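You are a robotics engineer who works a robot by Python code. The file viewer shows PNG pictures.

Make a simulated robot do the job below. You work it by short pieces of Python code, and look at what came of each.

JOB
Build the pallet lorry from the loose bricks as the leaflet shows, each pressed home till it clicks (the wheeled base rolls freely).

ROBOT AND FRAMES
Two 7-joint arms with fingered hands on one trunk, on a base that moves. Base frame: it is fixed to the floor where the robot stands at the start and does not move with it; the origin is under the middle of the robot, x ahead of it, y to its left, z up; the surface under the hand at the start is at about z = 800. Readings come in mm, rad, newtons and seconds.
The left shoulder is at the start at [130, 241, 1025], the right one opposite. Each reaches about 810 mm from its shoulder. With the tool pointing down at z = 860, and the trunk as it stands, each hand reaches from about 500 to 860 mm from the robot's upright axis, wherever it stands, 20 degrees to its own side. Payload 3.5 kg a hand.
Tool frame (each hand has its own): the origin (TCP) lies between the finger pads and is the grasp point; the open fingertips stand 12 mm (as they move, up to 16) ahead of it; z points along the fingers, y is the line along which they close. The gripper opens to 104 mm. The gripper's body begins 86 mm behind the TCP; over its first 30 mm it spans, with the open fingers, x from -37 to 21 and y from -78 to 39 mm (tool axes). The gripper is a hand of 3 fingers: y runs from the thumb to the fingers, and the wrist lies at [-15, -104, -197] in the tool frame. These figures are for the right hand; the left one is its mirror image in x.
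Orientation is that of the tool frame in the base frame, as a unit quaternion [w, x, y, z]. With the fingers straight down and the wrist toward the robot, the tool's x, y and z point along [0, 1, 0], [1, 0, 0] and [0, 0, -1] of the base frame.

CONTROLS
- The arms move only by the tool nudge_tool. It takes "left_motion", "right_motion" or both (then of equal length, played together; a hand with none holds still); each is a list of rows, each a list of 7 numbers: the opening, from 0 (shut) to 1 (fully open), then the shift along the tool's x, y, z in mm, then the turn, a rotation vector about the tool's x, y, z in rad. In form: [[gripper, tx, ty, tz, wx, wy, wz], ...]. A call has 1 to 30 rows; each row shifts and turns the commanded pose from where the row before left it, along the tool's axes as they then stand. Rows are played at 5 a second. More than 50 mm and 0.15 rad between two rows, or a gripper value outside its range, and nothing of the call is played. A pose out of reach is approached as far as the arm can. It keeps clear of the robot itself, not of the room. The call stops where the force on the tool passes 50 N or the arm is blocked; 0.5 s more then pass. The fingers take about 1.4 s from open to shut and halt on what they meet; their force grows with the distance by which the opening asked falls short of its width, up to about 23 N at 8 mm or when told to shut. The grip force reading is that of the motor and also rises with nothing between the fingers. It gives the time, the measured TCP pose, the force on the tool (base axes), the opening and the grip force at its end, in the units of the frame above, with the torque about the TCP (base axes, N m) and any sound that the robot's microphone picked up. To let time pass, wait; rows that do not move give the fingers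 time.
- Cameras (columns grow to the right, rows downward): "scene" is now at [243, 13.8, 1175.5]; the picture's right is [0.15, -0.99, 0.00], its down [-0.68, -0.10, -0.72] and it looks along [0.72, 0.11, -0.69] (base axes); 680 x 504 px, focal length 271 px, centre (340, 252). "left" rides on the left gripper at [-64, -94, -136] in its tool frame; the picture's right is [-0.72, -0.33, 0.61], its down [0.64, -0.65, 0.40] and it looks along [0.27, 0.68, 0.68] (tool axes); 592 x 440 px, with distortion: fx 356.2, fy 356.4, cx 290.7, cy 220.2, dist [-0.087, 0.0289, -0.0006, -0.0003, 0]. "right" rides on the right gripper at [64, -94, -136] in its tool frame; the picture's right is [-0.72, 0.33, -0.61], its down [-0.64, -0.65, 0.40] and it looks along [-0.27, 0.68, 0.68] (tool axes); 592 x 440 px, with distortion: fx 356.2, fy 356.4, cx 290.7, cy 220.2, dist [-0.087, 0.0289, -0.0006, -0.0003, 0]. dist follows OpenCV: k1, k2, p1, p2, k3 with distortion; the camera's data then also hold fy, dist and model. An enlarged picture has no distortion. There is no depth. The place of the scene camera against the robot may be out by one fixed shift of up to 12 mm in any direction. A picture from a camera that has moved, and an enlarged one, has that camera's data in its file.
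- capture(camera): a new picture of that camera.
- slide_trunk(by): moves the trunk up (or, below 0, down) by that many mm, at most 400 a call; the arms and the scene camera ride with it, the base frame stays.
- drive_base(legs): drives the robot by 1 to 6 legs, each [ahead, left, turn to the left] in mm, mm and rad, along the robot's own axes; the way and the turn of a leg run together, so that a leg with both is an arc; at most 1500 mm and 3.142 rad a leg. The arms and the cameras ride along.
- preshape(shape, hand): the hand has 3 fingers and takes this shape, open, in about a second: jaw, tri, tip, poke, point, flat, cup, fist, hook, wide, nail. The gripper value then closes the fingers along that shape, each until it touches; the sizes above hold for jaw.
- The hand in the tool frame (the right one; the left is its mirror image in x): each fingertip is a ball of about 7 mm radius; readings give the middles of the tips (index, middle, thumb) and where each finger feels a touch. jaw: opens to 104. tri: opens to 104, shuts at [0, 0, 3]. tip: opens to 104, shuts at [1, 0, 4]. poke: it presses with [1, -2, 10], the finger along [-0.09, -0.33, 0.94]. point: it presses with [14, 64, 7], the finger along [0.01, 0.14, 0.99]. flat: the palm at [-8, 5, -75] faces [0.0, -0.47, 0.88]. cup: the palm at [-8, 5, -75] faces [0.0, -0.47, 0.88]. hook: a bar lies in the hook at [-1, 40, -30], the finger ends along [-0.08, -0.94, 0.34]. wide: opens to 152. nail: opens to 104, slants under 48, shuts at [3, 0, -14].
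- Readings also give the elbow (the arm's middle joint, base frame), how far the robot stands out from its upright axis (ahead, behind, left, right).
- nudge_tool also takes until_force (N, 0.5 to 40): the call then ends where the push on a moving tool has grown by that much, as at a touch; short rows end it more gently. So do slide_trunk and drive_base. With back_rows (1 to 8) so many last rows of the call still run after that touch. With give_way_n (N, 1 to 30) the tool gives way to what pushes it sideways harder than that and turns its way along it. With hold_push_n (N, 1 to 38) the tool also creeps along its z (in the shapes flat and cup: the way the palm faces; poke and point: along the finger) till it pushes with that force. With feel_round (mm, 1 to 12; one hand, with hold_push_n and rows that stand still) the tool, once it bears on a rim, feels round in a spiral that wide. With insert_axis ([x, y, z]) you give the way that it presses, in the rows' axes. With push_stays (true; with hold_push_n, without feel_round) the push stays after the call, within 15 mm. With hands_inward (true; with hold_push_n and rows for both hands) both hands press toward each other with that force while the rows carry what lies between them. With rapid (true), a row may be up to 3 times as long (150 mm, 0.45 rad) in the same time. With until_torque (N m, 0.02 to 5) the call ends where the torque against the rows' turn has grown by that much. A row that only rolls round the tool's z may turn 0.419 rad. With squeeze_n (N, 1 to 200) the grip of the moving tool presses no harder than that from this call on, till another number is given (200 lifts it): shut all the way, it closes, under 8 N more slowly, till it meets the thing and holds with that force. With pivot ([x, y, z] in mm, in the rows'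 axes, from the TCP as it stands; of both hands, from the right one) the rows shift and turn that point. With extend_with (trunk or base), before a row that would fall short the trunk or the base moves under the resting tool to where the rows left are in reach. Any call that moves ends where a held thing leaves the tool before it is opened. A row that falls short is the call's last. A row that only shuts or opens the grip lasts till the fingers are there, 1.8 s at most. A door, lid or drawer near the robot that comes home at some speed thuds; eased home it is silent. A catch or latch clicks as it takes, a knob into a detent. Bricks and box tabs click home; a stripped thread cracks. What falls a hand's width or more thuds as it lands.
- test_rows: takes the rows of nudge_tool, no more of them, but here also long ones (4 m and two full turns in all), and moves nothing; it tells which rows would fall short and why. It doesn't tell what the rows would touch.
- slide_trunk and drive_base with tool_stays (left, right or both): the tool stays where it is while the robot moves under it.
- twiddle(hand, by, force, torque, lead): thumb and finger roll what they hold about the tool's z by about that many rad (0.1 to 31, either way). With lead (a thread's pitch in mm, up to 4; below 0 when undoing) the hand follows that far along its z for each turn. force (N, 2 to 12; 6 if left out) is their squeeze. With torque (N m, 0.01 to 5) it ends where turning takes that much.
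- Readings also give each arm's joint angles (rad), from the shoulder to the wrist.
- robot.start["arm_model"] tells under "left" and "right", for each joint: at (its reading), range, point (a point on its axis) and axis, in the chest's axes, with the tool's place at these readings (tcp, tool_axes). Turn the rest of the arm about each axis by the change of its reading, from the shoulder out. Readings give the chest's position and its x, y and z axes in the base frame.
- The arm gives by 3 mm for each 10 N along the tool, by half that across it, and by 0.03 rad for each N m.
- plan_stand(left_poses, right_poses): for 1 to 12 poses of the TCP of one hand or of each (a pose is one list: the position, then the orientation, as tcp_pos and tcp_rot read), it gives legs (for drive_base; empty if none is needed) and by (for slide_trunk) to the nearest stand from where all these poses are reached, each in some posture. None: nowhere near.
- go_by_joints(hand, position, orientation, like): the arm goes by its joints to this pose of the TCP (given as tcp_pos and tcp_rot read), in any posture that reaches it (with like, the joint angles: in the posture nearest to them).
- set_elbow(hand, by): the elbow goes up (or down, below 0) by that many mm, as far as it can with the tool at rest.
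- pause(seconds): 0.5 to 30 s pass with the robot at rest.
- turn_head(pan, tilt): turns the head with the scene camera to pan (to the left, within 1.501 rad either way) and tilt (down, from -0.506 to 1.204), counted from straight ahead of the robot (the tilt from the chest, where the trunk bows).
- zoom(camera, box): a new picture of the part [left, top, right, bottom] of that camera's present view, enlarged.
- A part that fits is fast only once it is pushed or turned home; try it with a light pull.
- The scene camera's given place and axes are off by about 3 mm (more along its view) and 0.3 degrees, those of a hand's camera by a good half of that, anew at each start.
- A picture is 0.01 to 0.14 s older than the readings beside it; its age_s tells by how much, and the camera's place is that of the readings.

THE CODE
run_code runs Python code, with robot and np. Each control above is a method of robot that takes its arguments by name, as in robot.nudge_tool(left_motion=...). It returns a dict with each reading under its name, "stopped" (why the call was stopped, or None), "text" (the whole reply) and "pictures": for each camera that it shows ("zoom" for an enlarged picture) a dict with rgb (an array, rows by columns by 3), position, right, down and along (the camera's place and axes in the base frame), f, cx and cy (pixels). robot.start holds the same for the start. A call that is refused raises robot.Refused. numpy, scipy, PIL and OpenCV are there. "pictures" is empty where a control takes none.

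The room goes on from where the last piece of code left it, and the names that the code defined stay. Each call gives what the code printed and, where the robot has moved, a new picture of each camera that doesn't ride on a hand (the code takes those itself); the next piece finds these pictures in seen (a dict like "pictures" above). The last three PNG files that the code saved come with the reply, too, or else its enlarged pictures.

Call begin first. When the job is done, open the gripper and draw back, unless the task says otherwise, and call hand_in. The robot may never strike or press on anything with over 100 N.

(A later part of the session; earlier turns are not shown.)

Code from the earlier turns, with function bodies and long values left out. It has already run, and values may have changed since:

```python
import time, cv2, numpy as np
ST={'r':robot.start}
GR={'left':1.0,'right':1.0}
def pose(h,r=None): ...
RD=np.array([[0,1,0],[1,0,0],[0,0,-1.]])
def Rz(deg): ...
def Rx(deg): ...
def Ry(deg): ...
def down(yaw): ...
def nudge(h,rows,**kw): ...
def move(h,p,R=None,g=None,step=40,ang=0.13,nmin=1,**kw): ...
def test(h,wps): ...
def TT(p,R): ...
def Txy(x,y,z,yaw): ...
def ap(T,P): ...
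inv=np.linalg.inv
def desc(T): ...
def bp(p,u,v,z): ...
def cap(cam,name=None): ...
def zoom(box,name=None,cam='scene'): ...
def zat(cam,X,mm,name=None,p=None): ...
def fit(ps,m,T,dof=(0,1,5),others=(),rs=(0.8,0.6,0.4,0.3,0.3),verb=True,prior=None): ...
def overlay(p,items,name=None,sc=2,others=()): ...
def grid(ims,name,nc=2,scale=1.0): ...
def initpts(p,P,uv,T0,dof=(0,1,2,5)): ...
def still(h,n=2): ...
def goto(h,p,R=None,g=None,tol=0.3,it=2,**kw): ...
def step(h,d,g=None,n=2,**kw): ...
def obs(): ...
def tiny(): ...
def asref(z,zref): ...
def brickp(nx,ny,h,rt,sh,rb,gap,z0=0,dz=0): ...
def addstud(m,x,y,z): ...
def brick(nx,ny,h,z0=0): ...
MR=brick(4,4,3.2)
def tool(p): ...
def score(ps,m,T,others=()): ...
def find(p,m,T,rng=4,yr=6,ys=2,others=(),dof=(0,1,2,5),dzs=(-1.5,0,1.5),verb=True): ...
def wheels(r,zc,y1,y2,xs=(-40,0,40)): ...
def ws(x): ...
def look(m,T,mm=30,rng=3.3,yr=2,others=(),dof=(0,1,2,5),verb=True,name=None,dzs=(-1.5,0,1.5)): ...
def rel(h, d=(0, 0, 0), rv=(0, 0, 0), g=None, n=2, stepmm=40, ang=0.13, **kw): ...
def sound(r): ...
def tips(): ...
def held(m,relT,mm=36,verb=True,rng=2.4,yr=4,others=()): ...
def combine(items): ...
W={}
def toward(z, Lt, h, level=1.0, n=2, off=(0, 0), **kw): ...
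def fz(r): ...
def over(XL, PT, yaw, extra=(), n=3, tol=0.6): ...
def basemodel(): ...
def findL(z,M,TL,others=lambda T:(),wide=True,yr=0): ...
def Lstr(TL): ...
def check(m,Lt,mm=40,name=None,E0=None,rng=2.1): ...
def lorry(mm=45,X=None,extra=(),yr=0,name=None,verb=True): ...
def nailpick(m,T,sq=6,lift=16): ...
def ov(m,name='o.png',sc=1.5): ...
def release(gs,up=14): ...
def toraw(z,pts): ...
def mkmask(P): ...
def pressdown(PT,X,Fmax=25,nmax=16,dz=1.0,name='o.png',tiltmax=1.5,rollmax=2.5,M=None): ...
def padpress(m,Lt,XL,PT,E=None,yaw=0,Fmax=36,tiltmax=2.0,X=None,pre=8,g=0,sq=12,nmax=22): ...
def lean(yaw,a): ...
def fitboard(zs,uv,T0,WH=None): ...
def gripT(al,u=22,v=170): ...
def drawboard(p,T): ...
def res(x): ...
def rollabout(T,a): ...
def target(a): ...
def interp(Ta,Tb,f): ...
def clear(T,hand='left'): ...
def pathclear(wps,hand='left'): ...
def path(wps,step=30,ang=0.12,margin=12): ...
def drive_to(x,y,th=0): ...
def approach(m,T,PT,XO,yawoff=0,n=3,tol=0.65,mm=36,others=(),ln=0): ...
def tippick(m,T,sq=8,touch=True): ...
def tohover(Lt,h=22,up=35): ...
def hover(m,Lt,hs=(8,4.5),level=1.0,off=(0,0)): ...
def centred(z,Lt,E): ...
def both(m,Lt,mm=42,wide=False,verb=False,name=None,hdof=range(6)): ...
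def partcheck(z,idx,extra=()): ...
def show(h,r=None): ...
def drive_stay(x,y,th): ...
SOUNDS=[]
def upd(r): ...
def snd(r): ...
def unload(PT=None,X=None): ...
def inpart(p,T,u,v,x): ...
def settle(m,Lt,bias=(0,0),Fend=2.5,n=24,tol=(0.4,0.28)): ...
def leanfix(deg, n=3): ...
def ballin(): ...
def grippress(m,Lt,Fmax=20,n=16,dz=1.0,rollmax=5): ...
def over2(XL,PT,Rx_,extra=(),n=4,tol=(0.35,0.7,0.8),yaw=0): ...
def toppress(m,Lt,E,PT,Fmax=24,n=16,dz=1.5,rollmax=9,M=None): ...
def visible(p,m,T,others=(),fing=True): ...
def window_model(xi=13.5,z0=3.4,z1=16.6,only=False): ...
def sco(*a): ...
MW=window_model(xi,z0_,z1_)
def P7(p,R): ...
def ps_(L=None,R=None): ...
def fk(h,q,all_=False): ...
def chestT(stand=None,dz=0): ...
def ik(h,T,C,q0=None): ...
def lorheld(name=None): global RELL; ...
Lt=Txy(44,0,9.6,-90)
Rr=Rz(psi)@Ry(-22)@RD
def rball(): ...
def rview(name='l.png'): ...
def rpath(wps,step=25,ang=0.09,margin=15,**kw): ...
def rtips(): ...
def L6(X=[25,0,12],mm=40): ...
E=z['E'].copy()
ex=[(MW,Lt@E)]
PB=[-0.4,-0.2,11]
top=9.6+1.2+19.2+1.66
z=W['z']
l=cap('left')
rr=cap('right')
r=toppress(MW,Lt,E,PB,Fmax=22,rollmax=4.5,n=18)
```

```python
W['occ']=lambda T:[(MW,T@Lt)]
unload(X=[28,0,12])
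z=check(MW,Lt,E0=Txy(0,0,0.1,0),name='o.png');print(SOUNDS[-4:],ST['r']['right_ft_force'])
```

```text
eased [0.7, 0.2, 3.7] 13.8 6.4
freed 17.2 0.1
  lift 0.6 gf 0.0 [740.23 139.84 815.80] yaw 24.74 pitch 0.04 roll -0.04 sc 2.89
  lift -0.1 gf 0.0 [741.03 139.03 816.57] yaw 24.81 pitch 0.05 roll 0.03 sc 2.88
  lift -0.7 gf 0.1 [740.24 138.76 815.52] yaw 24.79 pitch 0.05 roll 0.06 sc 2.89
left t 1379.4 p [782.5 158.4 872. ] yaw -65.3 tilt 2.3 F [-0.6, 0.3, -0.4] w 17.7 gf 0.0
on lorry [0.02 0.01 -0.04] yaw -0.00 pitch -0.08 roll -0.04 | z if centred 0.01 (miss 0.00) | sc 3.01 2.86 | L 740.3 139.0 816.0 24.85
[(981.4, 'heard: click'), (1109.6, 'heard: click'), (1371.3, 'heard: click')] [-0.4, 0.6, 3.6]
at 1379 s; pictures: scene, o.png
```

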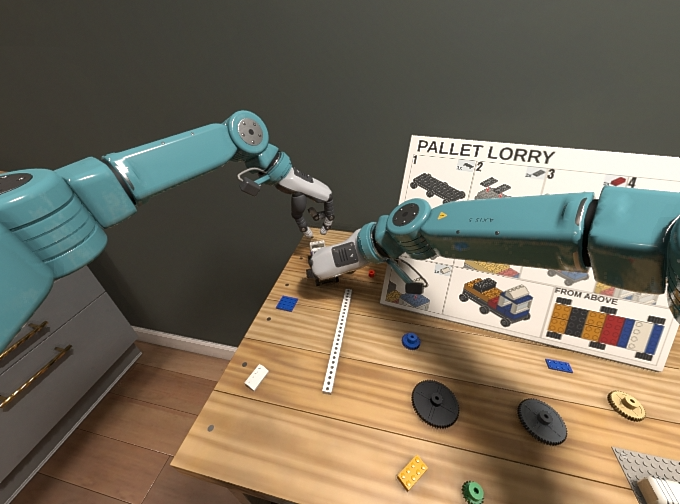

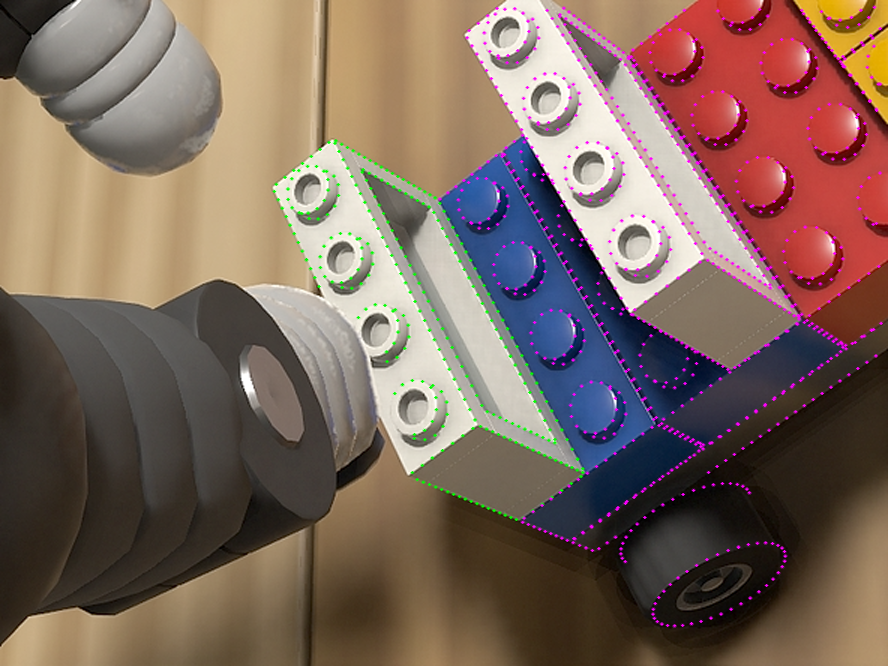

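```python
W['parts'].append((MW,Lt));W['ML']=combine(W['parts']);W['occ']=lambda T:()
z=lorry(mm=55,X=[15,0,10]);TL=W['TL'].copy()
s=cap('scene');print('cabinet corner',bp(s,141,355,0),bp(s,20,490,0))
RELR=inv(TT(*pose('right')))@TL
path([((780,160,920),down(-65)),((720,290,960),down(-65))])
print(ST['r']['left_elbow'])
C=chestT();q=None
for ps in (10,-10,-30,-45,-55,-62):
    T=Txy(740,130,TL[2,3]+2,ps)@inv(RELR);q,e,m=ik('right',T,C,q);F,pts=fk('right',q,True)
    print(ps,'e %.1f m %.2f'%(e,m),np.round(q,2),'clear',np.round(clear(T,'right')),'cam',np.round(ap(T,[70,-108,-152])),'wrist',np.round(ap(T,[-15,-104,-197])),'elbow',np.round(ap(C,pts[3])))
def rw(ps,x=740,y=130,dz=2.5): T=Txy(x,y,TL[2,3]+dz,ps)@inv(RELR);return (T[:3,3],T[:3,:3])
print(test('right',[rw(10,740,136),rw(-10,740,133),rw(-30),rw(-45),rw(-55)]))
```

```text
L 740.3 139.0 816.1 24.84 sc 2.84
cabinet corner [ 897.845 1090.71     0.   ] [ 385.754 1128.516    0.   ]
left t 1382.8 p [719.2 289.2 961.6] yaw -64.8 tilt 0.4 F [0.2, 0.7, 0.0] w 17.7 gf 0.0
  clearance board, wall [113.  91.]
[433.4, 459.2, 1076.5]
10 e 0.0 m 0.26 [ 2.23 -0.12 -2.31  1.3   0.12  0.05  1.04] clear [ 45. 184.] cam [584. -14. 886.] wrist [611.  -4. 978.] elbow [ 458. -195. 1115.]
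-10 e 0.0 m 0.04 [ 2.39 -0.36 -2.47  1.35  0.5  -0.24  1.2 ] clear [ 74. 184.] cam [544.  48. 886.] wrist [572.  48. 978.] elbow [ 430. -125. 1147.]
-30 e 0.0 m 0.01 [ 2.21 -0.39 -2.21  1.19  0.99 -0.71  0.68] clear [ 93. 179.] cam [527. 120. 886.] wrist [555. 110. 978.] elbow [ 441. -113. 1103.]
-45 e 6.4 m 0.01 [ 1.73 -0.39 -1.57  0.98  0.48 -1.22  0.35] clear [106. 166.] cam [532. 175. 886.] wrist [556. 159. 978.] elbow [ 446. -109.  990.]
-55 e 28.0 m 0.01 [ 1.72 -0.39 -1.57  0.99  0.45 -1.3   0.47] clear [115. 156.] cam [543. 211. 886.] wrist [564. 191. 978.] elbow [ 446. -109.  989.]
-62 e 43.2 m 0.01 [ 1.72 -0.39 -1.57  0.99  0.44 -1.34  0.55] clear [121. 150.] cam [554. 234. 886.] wrist [572. 212. 978.] elbow [ 446. -109.  990.]
right hand would fall short: row 5 (row 5: joint 2 at its end (1 is at the shoulder); short by 6.0 mm and 0.209 rad; no clear posture reaches the last pose from here; it does with the base 71.0 mm ahead and 71.0 to the left; it does with the tool turned by [0.227, 0.017, 0.14] rad about the base axes; with extend_with the robot looks for a place from which the rows are in reach)
right fingertips at the last pose, as now bent (base frame): [[745.0, 162.0, 825.0], [704.0, 179.0, 876.0], [711.0, 137.0, 826.0]]
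at 1383 s; pictures: scene, 2954_zoom.png
```

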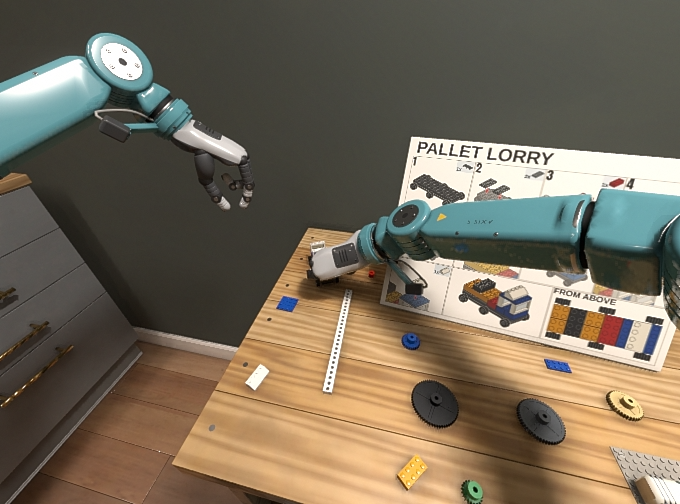

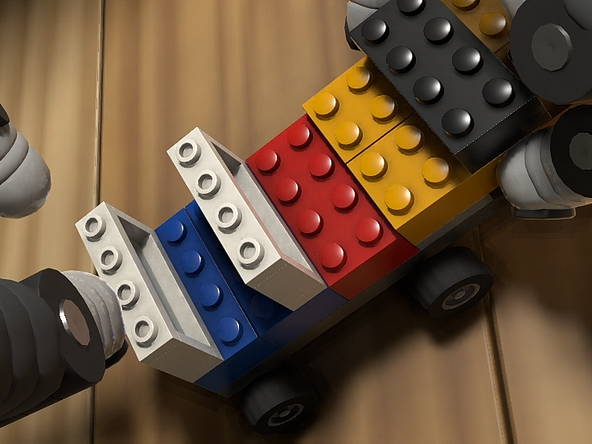

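```python
r=rel('right',[0,0,2.5],stepmm=1,n=4);print(r['right_mean force'],r['right_tcp_pos'])
RELR=inv(TT(*pose('right')))@TL
def rw(ps,x=736,y=136): T=Txy(x,y,TL[2,3],ps)@inv(RELR);return (T[:3,3],T[:3,:3])
rpath([rw(10,738,138),rw(-8)],step=4,ang=0.04,until_force=5)
print(ST['r']['right_mean force'],ST['r']['right_fingertips'])
rr=cap('right');Tl=TT(*pose('right'))@RELR;overlay(rr,[(W['ML'],Tl)],'r.png',sc=1.5)
```

```text
[0.44, 0.32, -0.13] [717.9, 128.5, 827.4]
right t 1389.2 p [713.1 140.5 828.4] yaw 85.2 tilt 44.8 F [-0.1, 0.4, 1.1] w 27.4 gf 7.8
  clearance [ 36. 173.] elbow [428.7, -124.7, 1144.7] [2.395, -0.372, -2.485, 1.325, 0.405, -0.19, 1.285]
[0.17, 0.21, -0.27] [[-0.6, 19.3, 4.1], [-9.0, -2.2, -58.5], [0.8, -21.2, 3.3]]
at 1389 s; pictures: scene, r.png
```

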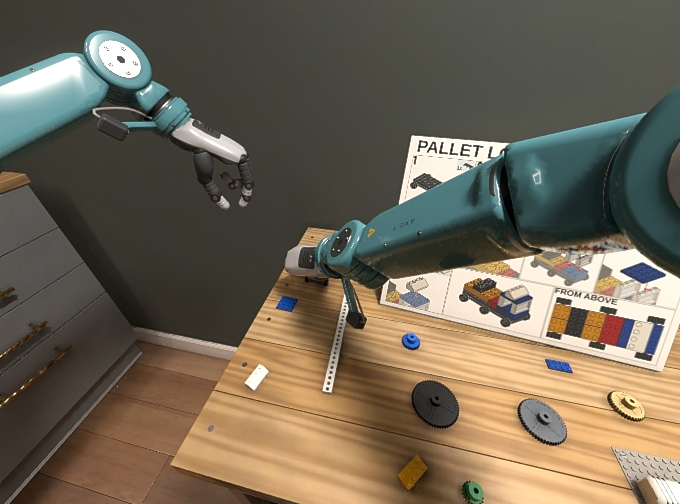

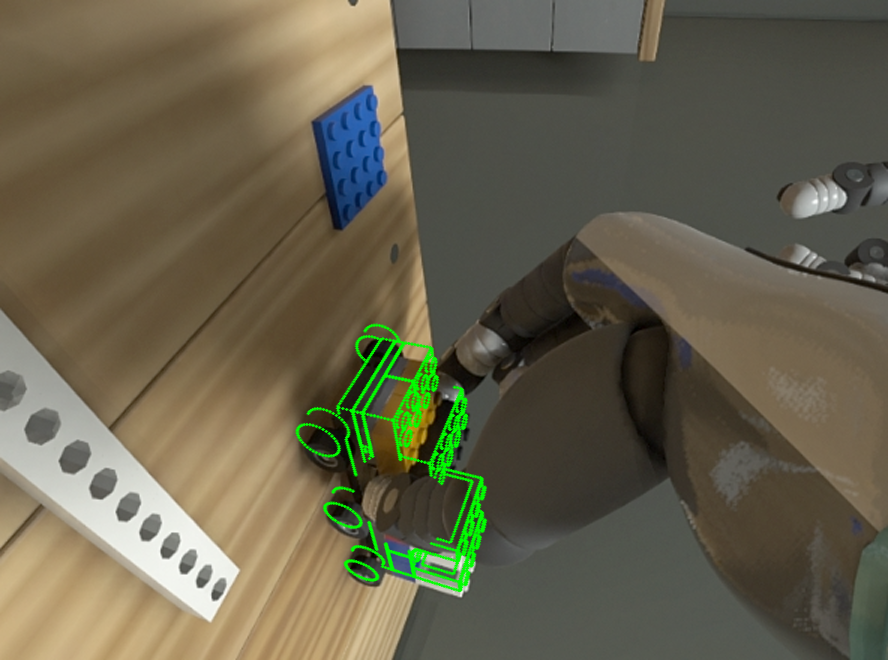

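```python
rpath([rw(-24),rw(-38)],step=4,ang=0.04,until_force=5);print(ST['r']['right_mean force'])
W['TL']=TT(*pose('right'))@RELR;print(desc(W['TL']));Tl=W['TL'].copy()
r=rel('right',[0,0,-1],n=3);print(r['right_mean force'])
r=nudge('right',[[g,0,0,0,0,0,0] for g in (0.2,0.26,0.30,0.33,0.36,0.40,0.45,0.5,0.5)])
p_,R_=pose('right');A=Rz(-38)
r=rel('right',A@[-5,0,30],stepmm=6)
rr=cap('right');overlay(rr,[(W['ML'],Tl)],'r.png',sc=1.5);show('right')
```

```text
right t 1394.3 p [717.4 150.8 826.4] yaw 55.3 tilt 45.0 F [0.1, 0.3, 0.9] w 26.4 gf 7.9
  clearance [ 78. 174.] elbow [444.0, -106.8, 1058.8] [2.066, -0.41, -2.016, 1.066, 0.911, -0.953, 0.578]
[0.2, 0.64, 0.39]
[737.13 135.82 815.15] yaw -37.60 pitch -0.16 roll 0.21
[0.14, -0.27, 0.57]
right t 1400.4 p [713.  152.8 855.9] yaw 55.2 tilt 44.9 F [0.5, -0.1, -0.4] w 50.1 gf 0.0
at 1400 s; pictures: scene, r.png
```

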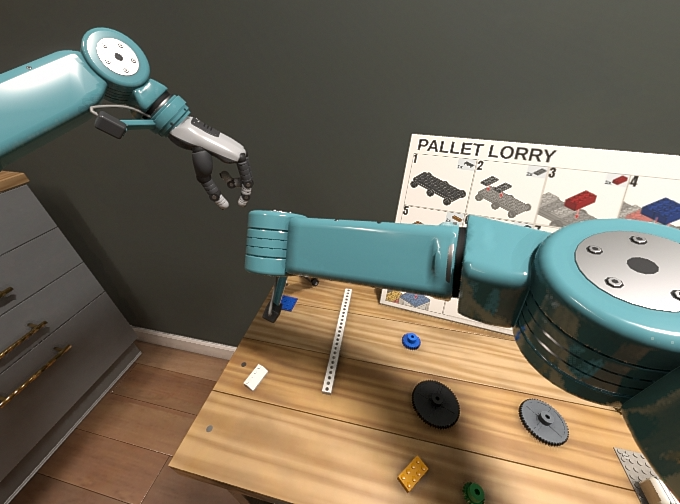

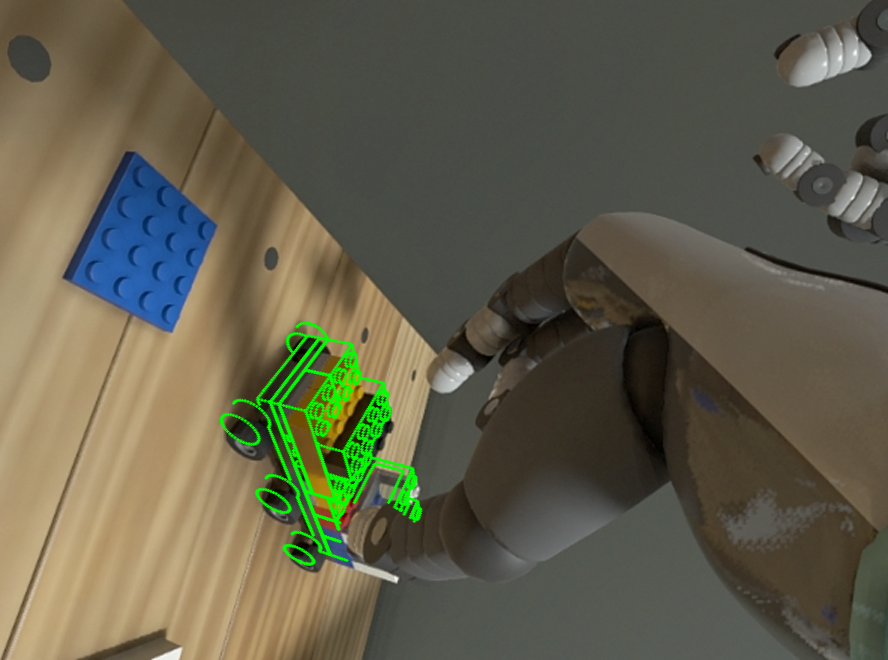

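```python
p_,R_=pose('right')
rpath([((700,140,900),R_),((640,60,935),Rr),((590,0,960),Rr),((520,-200,1020),Rz(15)@Ry(-10)@RD),((445,-429,1120),down(-5.7))],step=30,ang=0.1)
r=upd(robot.preshape(shape='jaw',hand='right'));GR['right']=1.0
s=zoom([270,220,390,310],'z.png')
```

```text
right t 1409.7 p [ 445.9 -427.1 1122.2] yaw -5.9 tilt 0.4 F [1.2, 1.0, 0.6] w 50.2 gf 0.0
  clearance [ 87. 179.] elbow [221.3, -520.9, 1084.6] [2.374, 1.326, -0.965, 1.829, 1.655, -2.019, 0.513]
at 1411 s; pictures: scene, z.png
```

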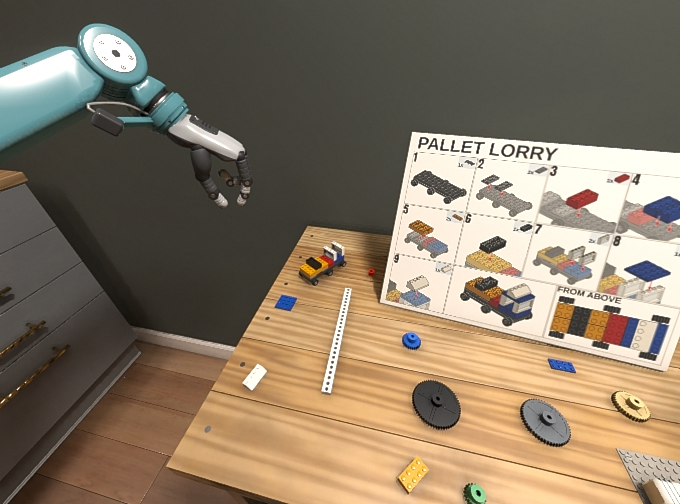

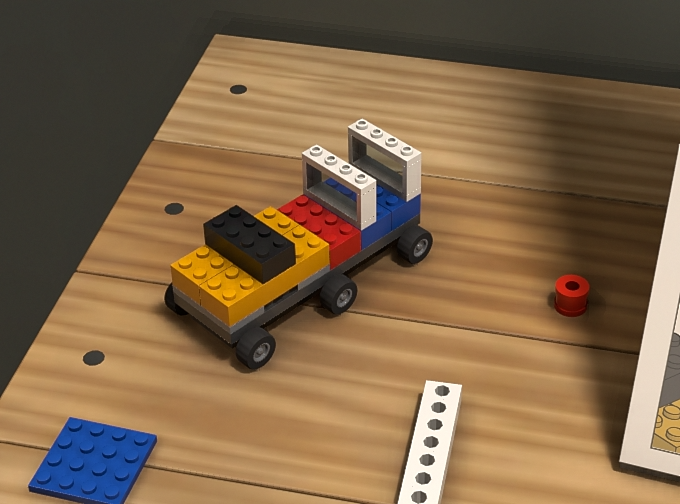

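```python
TL=Txy(737.1,135.8,815.7,-37.6);W['TL']=TL
def lw(T,h=0,be=22,x=-12): 
    R=T[:3,:3]@Ry(-be)@down(90);return (ap(T,[x,1.0,8.8+h])-R@[0,-0.4,3.7],R)
for ps in (-37.6,-60,-80,-95):
    T=TT(*lw(Txy(740,133,815.7,ps)));q,e,m=ik('left',T,chestT());print(ps,np.round(clear(T)),'e %.1f m %.2f'%(e,m))
nudge('left',[[0.5,0,0,0,0,0,0]]*3,squeeze_n=8)
wps=[((680,200,940),down(-10)),lw(TL,75),lw(TL,45)]
print(test('left',wps+[lw(TL),lw(Txy(742,133,815.7,-65)),lw(Txy(748,130,815.7,-95))]))
path(wps)
z=lorry(mm=60,X=[0,0,10],yr=3,name='o.png')
```

```text
-37.6 [ 73. 154.] e 0.0 m 0.20
-60 [107. 139.] e 0.0 m 0.53
-80 [122. 122.] e 0.0 m 0.71
-95 [130. 110.] e 0.0 m 0.83
every row is in reach
left fingertips at the last pose, as now bent (base frame): [[786.0, 140.0, 825.0], [752.0, 169.0, 869.0], [719.0, 146.0, 826.0]]
left t 1418.1 p [727.1 144.4 872.2] yaw 52.4 tilt 22.0 F [0.3, -0.2, 0.5] w 50.9 gf 0.1
  clearance board, wall [ 98. 157.]
L 738.6 135.8 816.0 -36.09 sc 2.90
at 1418 s; pictures: scene, o.png
```

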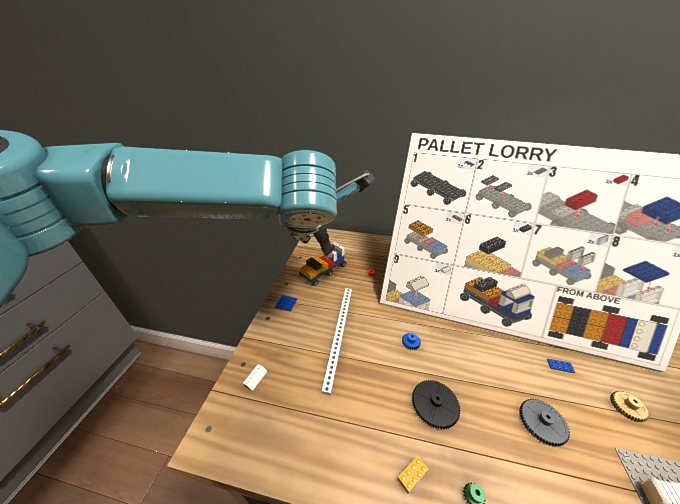

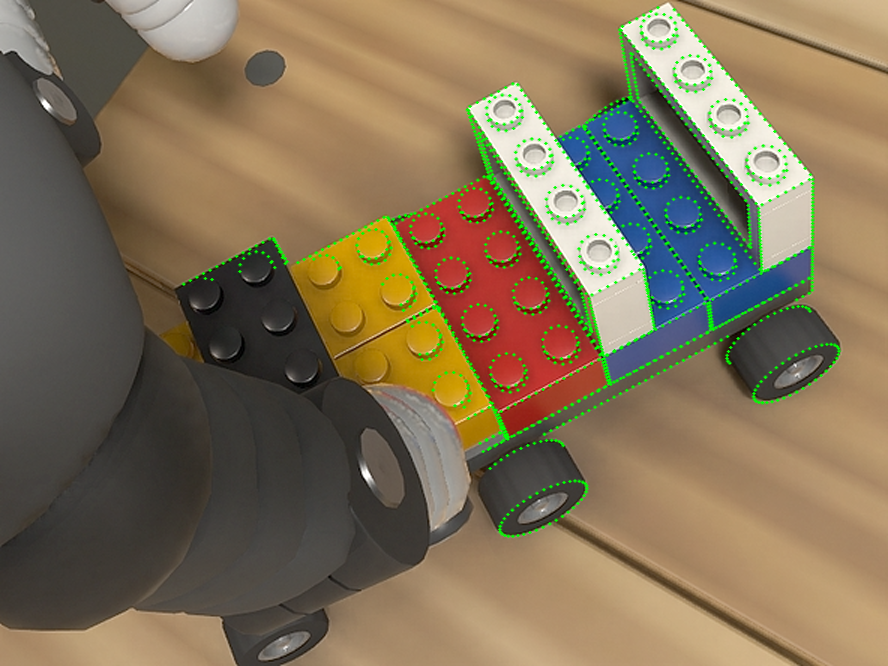

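```python
TL=W['TL'];path([lw(TL,18)],step=10)
z=lorry(mm=50,X=[15,0,10]);print(np.round(ap(inv(W['TL'])@tool(z),tips()),1))
p_,R_=lw(W['TL']);r=move('left',p_,R_,step=3,until_force=3);still('left')
z=lorry(mm=50,X=[15,0,10]);print(np.round(ap(inv(W['TL'])@tool(z),tips()),1))
r=nudge('left',[[0,0,0,0,0,0,0]]*5,squeeze_n=8);still('left',3);show('left')
RELL=inv(TT(*pose('left')))@W['TL'];T6=lorheld('o.png');print(np.round(ap(inv(RELL),tips()),1))
```

```text
left t 1419.9 p [729.8 144.6 846. ] yaw 53.8 tilt 22.0 F [0.0, 0.0, 0.4] w 50.9 gf 0.0
  clearance board, wall [ 82. 157.]
L 738.3 136.6 815.6 -36.16 sc 2.90
[[-12.   35.1  28.4]
 [-38.4  -1.1  70.4]
 [-11.7 -31.9  28.1]]
L 738.3 133.7 816.2 -36.13 sc 2.86
[[-13.8  35.6  10.3]
 [-40.3  -0.6  52.2]
 [-13.6 -31.4  10. ]]
left t 1425.6 p [727.1 146.2 827.7] yaw 53.8 tilt 22.0 F [-0.1, -0.5, -0.6] w 28.4 gf 8.3
[739.06 134.85 816.64] yaw -36.84 pitch 0.46 roll -0.53 sc 2.87 rel [-9.4 -1.4 16.6]
[[-13.6  21.3   8.1]
 [-44.3  -1.1  62.6]
 [-13.5 -20.9   9.2]]
at 1426 s; pictures: scene, o.png
```

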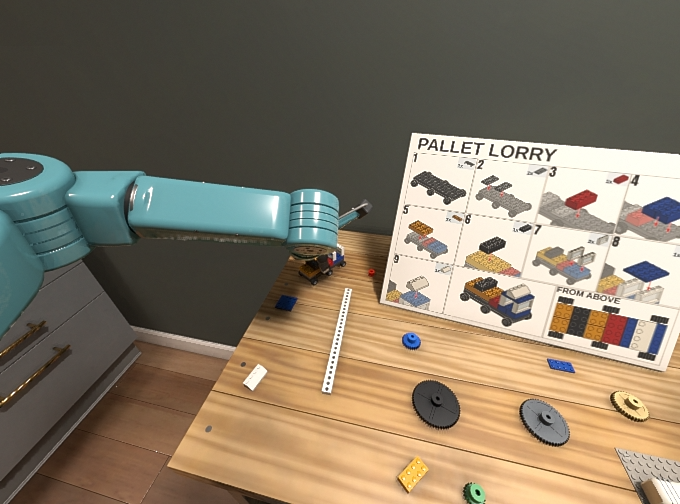

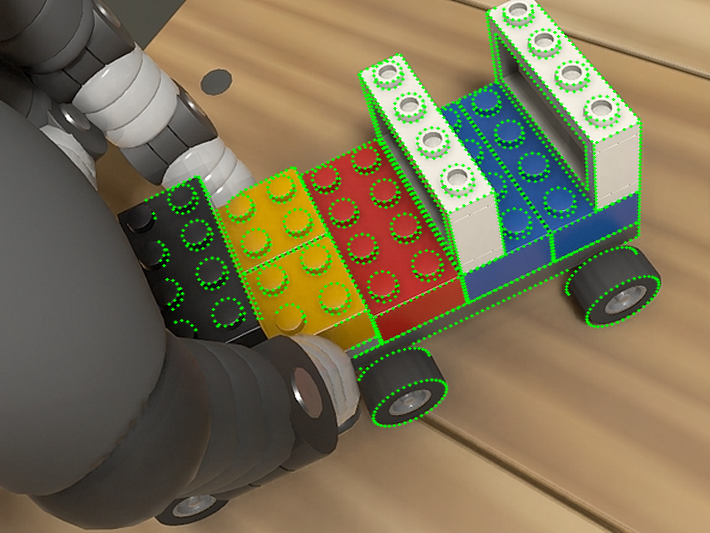

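```python
def lw2(ps,x,y): T=Txy(x,y,816.2,ps)@inv(RELL);return (T[:3,3],T[:3,:3])
path([lw2(-65,743,134)],step=3,ang=0.04);T6=lorheld()
path([lw2(-95,748,133)],step=3,ang=0.04);T6=lorheld();r=still('left',4);print(r['left_mean force'])
for i in range(3):
    if r['left_mean force'][2]>0.7: break
    r=rel('left',[0,0,-1],n=4);print(r['left_mean force'])
T6=lorheld()
r=nudge('left',[[g,0,0,0,0,0,0] for g in (0.2,0.26,0.30,0.33,0.36,0.40,0.45,0.5,0.5)])
r=rel('left',[0,3,40],stepmm=6);z=lorry(mm=60,X=[5,0,10],yr=2,name='o.png')
```

```text
left t 1429.4 p [737.9 147.7 827.4] yaw 25.8 tilt 22.6 F [-0.4, -0.8, 0.6] w 27.9 gf 8.0
  clearance board, wall [ 79. 135.]
[742.78 134.75 815.92] yaw -64.91 pitch 0.86 roll 0.43 sc 2.90 rel [-9.  -1.6 16.8]
left t 1433.6 p [749.8 148.2 829.5] yaw -4.5 tilt 23.7 F [-0.3, 1.1, 0.1] w 28.3 gf 7.6
  clearance board, wall [116. 103.]
[747.24 132.41 816.64] yaw -95.62 pitch 1.82 roll -0.06 sc 2.89 rel [-8.5 -1.8 17.2]
[-0.09, -0.02, 0.0]
[0.14, 0.06, -0.15]
[-0.16, 0.09, 1.51]
[748.18 132.27 816.56] yaw -93.99 pitch 0.46 roll 0.08 sc 2.91 rel [-9.4 -1.4 17. ]
L 747.3 133.2 815.7 -94.22 sc 2.93
at 1442 s; pictures: scene, o.png
```

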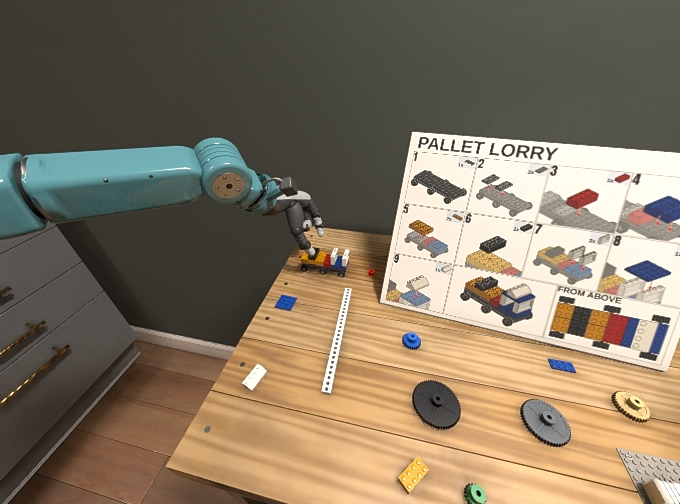

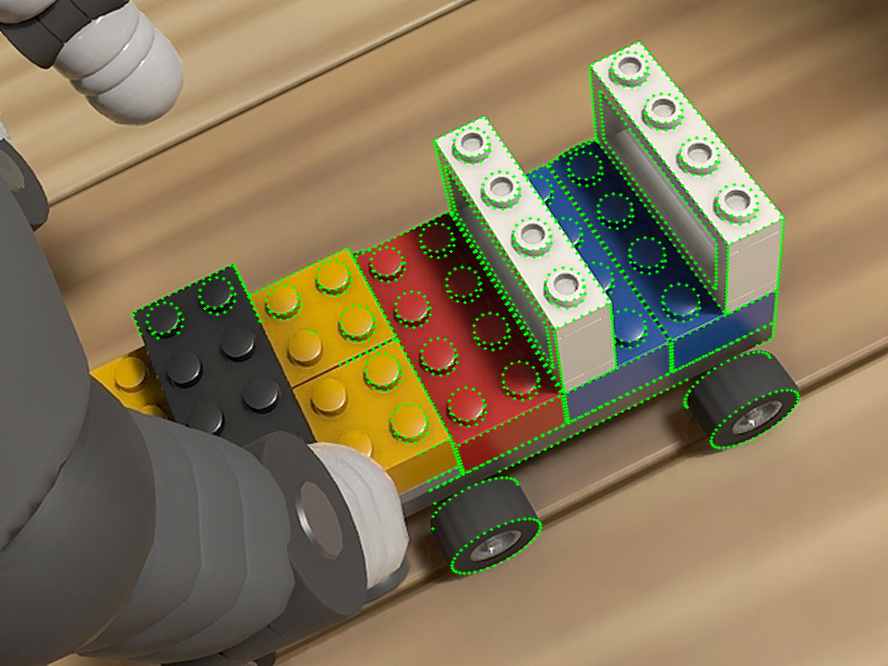

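```python
path([((700,170,920),down(-6.7)),((637,186,880),down(-6.7))])
r=upd(robot.preshape(shape='nail',hand='left'));GR['left']=1.0
r=nudge('left',[[0.40,0,0,0,0,0,0]]*5,squeeze_n=6);still('left');print(tips().tolist())
a=zoom([378,250,478,324]);b=zoom([445,255,565,344]);c=zoom([545,280,680,380]);d=zoom([590,215,680,300])
grid([a,b,c,d],'t.png')
z=look(MR,Txy(637.5,185.7,800,-6.7),mm=40,rng=4.2,yr=4,name='o.png');Tr=z['T'];print(score(z,MR,Tr))
```

```text
left t 1445.2 p [638.2 188.2 879.4] yaw -7.0 tilt 0.4 F [-0.1, 0.1, -0.3] w 50.8 gf 0.2
  clearance board, wall [135. 109.]
[[-0.7, 27.6, -14.1], [9.7, -3.8, -47.6], [-0.6, -29.0, -15.6]]
[637.37 186.40 800.43] yaw -6.72 pitch 0.00 roll 0.00 n 528/551 med 0.030
2.8083369171943384
at 1450 s; pictures: scene, t.png, o.png
```

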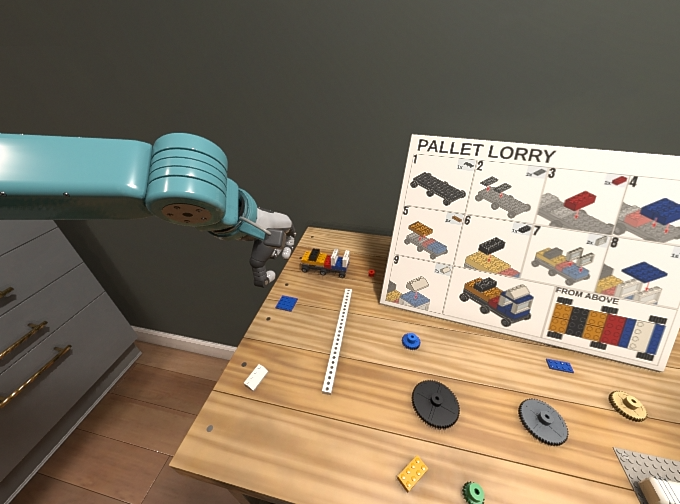

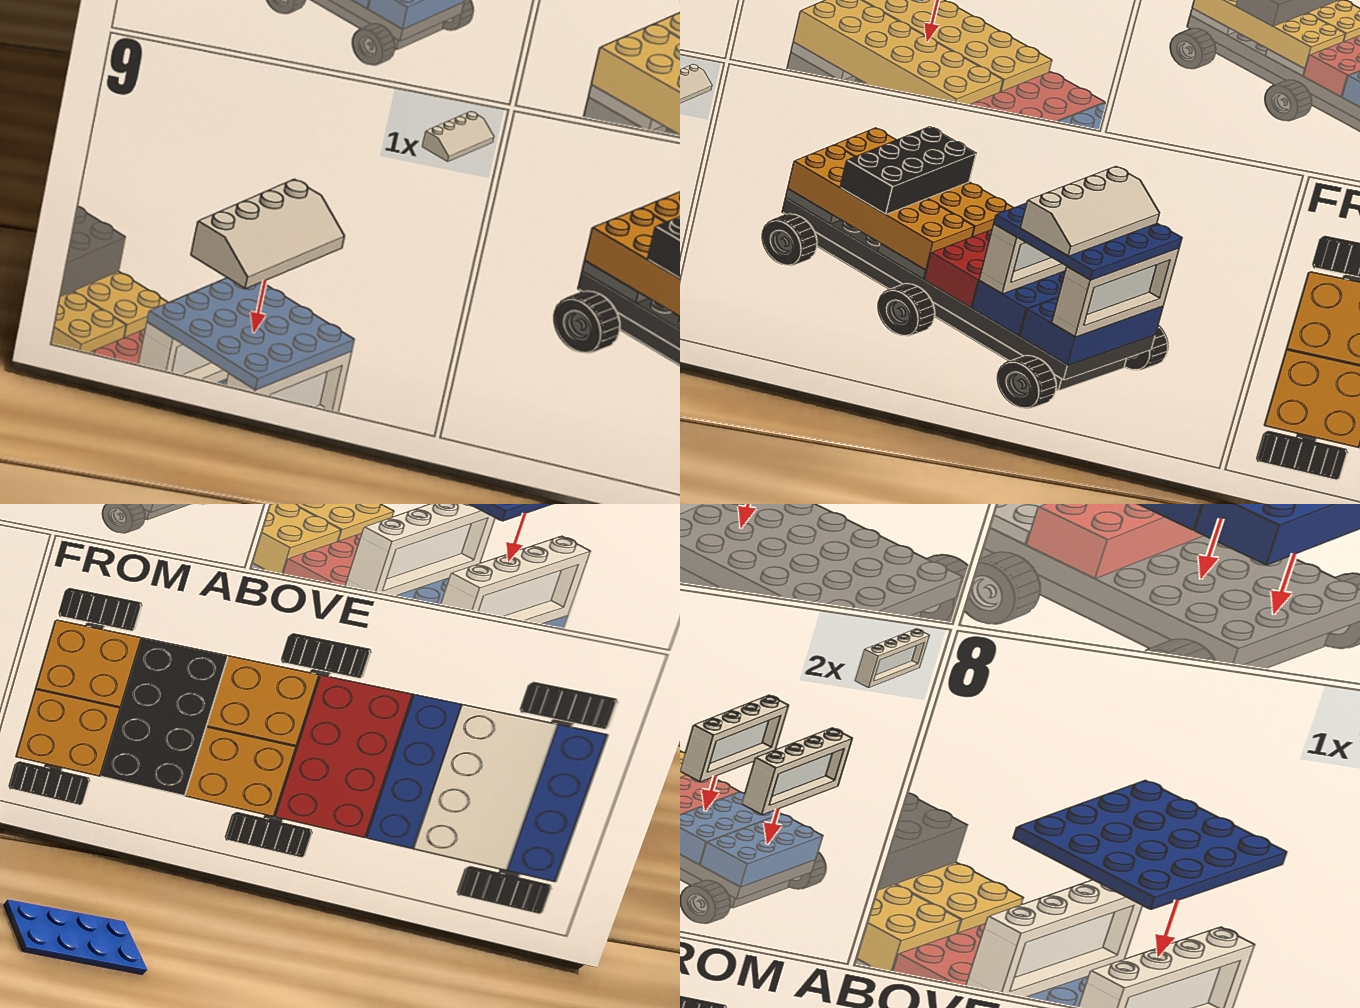

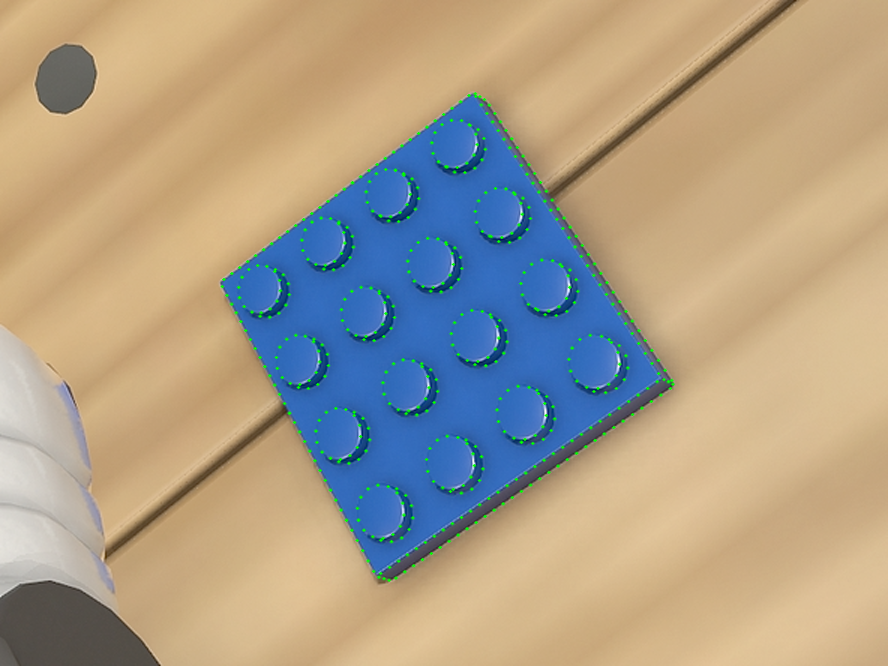

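```python
PG=[-2.2,-0.5,-6.2]
Tr=approach(MR,Tr,PG,[0,0,22],n=2)
Tr=approach(MR,Tr,PG,[0,0,5],n=4,tol=0.6)
z=look(MR,Tr,mm=36,name='z.png');Tr=z['T'];print(np.round(ap(inv(Tr)@tool(z),tips()),1));show('left')
```

```text
approach: off [ -0.2  -1.1 -63.9] rot 0.0 [637.37 186.41 800.43] yaw -6.72 pit sc 2.79
approach: off [ 1.7  0.2 -2.1] rot 0.5 [636.84 185.55 800.08] yaw -6.76 pit sc 2.79
approach: off [ -1.1   0.7 -15.5] rot 0.0 [638.12 185.60 799.39] yaw -6.67 pit sc 2.79
approach: off [0.2 0.5 0.3] rot 0.0 [637.79 184.76 798.36] yaw -6.80 pit sc 2.87
[637.79 184.77 798.35] yaw -6.80 pitch 0.00 roll 0.00 n 479/501 med 0.027
[[ 27.9   1.1  12.7]
 [ -3.6  11.4  46.1]
 [-28.7   0.9  14. ]]
left t 1452.8 p [637.5 186.6 797.3] yaw -6.6 tilt 0.2 F [0.4, 0.0, 0.2] w 42.3 gf 0.0
at 1453 s; pictures: scene, z.png
```

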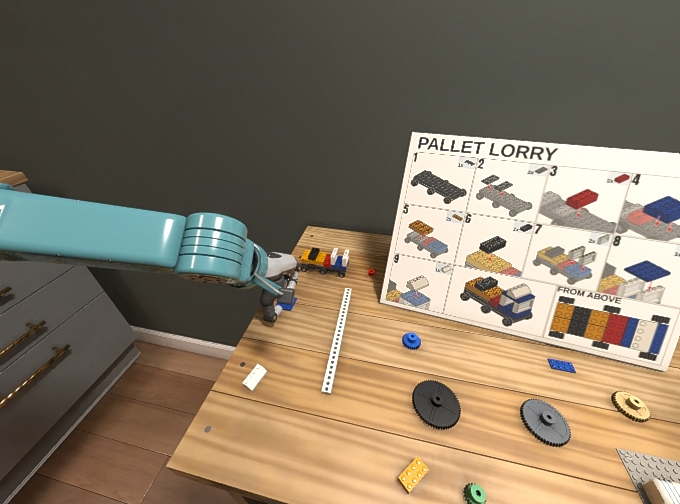

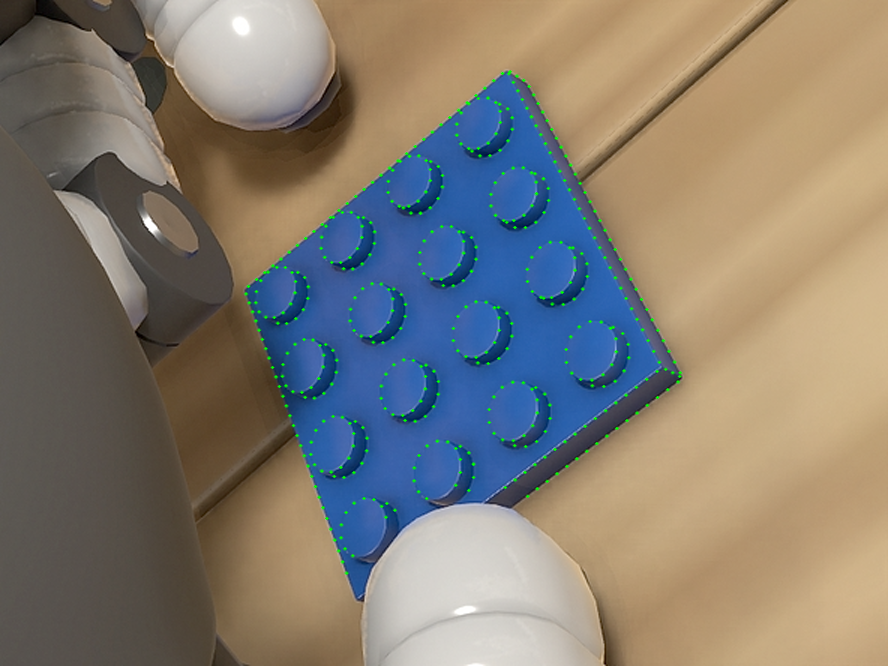

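```python
W['relb']=False
z=nailpick(MR,Tr,sq=6);print(tips().tolist())
```

```text
STOPPED stopped in row 8 (left hand): the force on the tool changed by as much as was asked; the commanded pose now lies on the row's line, as far along as the tool got
left t 1456.0 p [639.6 186.7 794.3] yaw -6.5 tilt 0.4 F [-0.1, 0.0, 3.8] w 41.4 gf 0.1
left t 1458.1 p [637.8 187.8 794.1] yaw -6.5 tilt 0.3 F [-1.3, 0.0, 3.1] w 26.4 gf 5.8
gripped [-2.72 -1.17 -6.40] yaw 90.53 pitch -0.27 roll -179.72
left t 1459.1 p [636.3 187.4 808.3] yaw -6.5 tilt 0.3 F [-0.6, 0.1, 0.1] w 25.9 gf 5.9
lifted [-2.69 -1.03 -5.64] yaw 90.53 pitch -1.41 roll -174.20 sc 2.82
[[-2.6, 20.2, -12.6], [8.5, -2.7, -58.0], [-2.3, -21.6, -15.1]]
at 1459 s; pictures: scene, o.png
```

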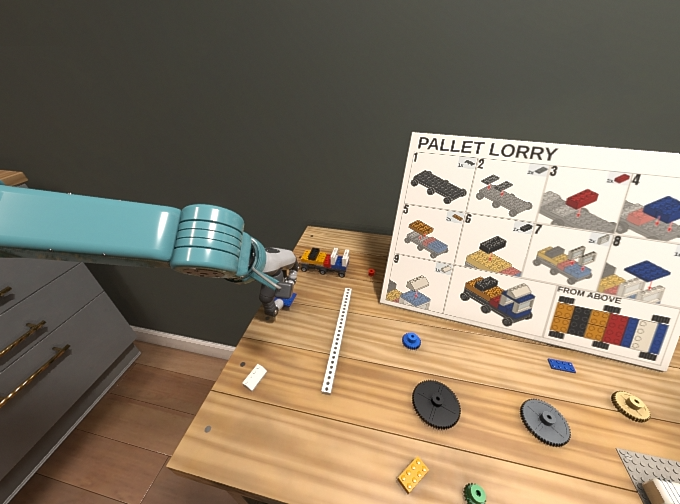

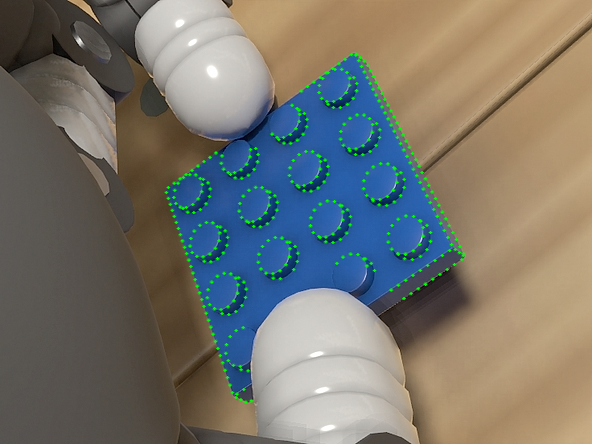

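```python
Lt=Txy(32,0,28.8,90)
path([((640,186,890),pose('left')[1])],step=20)
z=held(MR,W['rel'],verb=False);print(desc(z['rel']),score(z,MR,z['T']));W['rel']=z['rel']
tohover(Lt,h=25,up=25)
z=both(MR,Lt,mm=52,wide=True,name='o.png')
```

```text
left t 1461.2 p [641.9 186.3 890.8] yaw -6.5 tilt 0.3 F [-0.2, 0.7, 0.3] w 25.9 gf 6.1
  clearance board, wall [157. 216.]
[-2.57 -1.01 -5.28] yaw 90.30 pitch -1.41 roll -170.01 2.807876383097405
hand yaw -3.7
left t 1464.6 p [746.7 102.4 864.1] yaw -3.8 tilt 10.0 F [0.3, 0.0, -0.4] w 25.8 gf 6.0
  clearance board, wall [ 86. 106.]
err -1.41 1.07 24.79 ypr -0.1 -0.2 1.8 | c 23.37 1.51 | rel -2.5 -1.0 -5.2 | sc 2.80 2.77 | L 747.5 132.8 816.5 -94.06 F [0.3, 0.0, -0.4]
at 1465 s; pictures: scene, o.png
```

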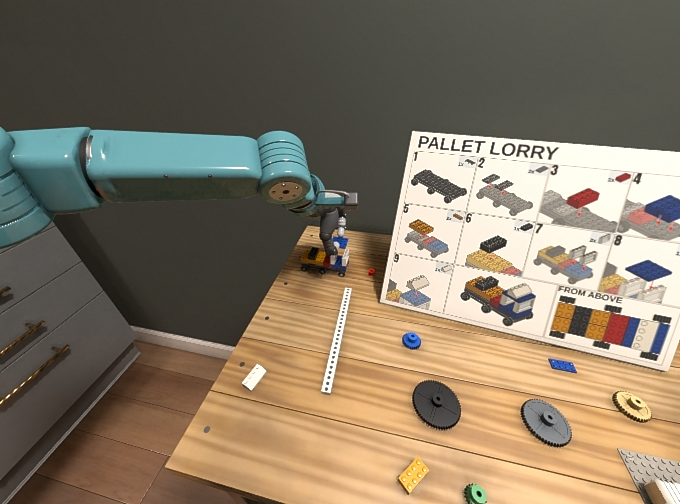

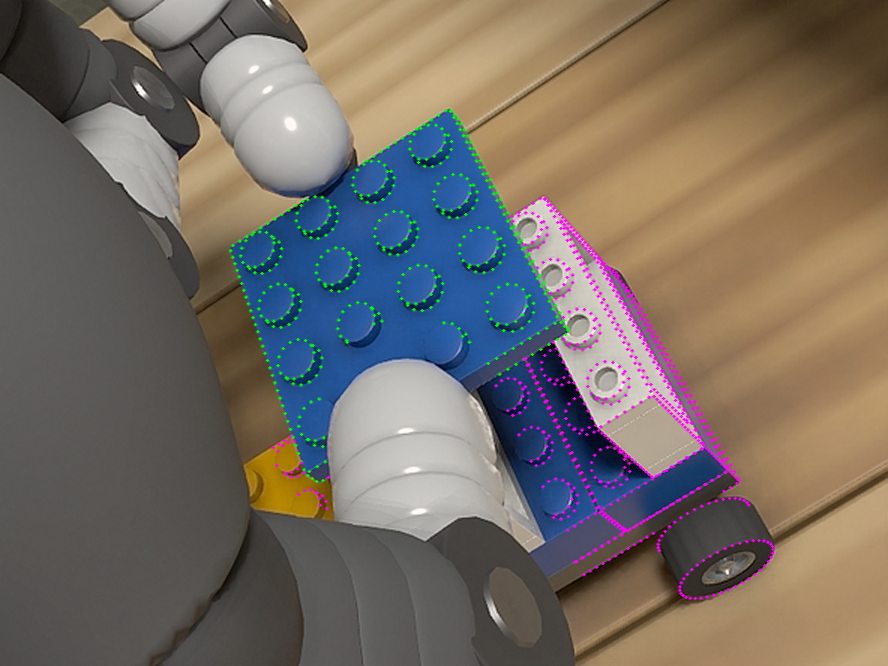

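```python
z=hover(MR,Lt,hs=(14,8));ov(MR)
for i in range(2): z=both(MR,Lt,mm=55)
print(visible(z,W['ML'],W['TL'],[(MR,W['Tp'])]).sum())
overlay(z,[(MR,W['Tp']),(W['ML'],W['TL'])],'z.png',sc=1.5)
s=zat('scene',ap(W['TL'],[20,0,20]),60,'s.png')
```

```text
err -0.39 0.96 15.15 ypr 0.2 -0.2 -0.0 | c 15.09 1.04 | rel -2.5 -1.1 -5.2 | sc 2.82 2.73 | L 747.4 133.3 815.4 -94.13 F [0.7, 0.1, -0.3]
err -0.26 -0.89 7.71 ypr 0.2 0.3 -0.1 | c 6.91 0.74 | rel -2.5 -1.1 -5.2 | sc 2.79 2.79 | L 747.9 133.2 817.4 -94.25 F [0.0, 0.5, 0.4]
err -0.18 -0.86 7.63 ypr 0.2 0.3 0.0 | c 6.94 0.74 | rel -2.5 -1.0 -5.1 | sc 2.78 2.89 | L 748.0 133.2 817.4 -94.25 F [0.0, 0.5, 0.4]
err -0.19 -0.86 7.64 ypr 0.2 0.3 -0.0 | c 6.94 0.73 | rel -2.4 -1.0 -5.1 | sc 2.79 2.91 | L 748.0 133.2 817.4 -94.25 F [0.0, 0.5, 0.4]
558
at 1467 s; pictures: scene, o.png, z.png, s.png
```

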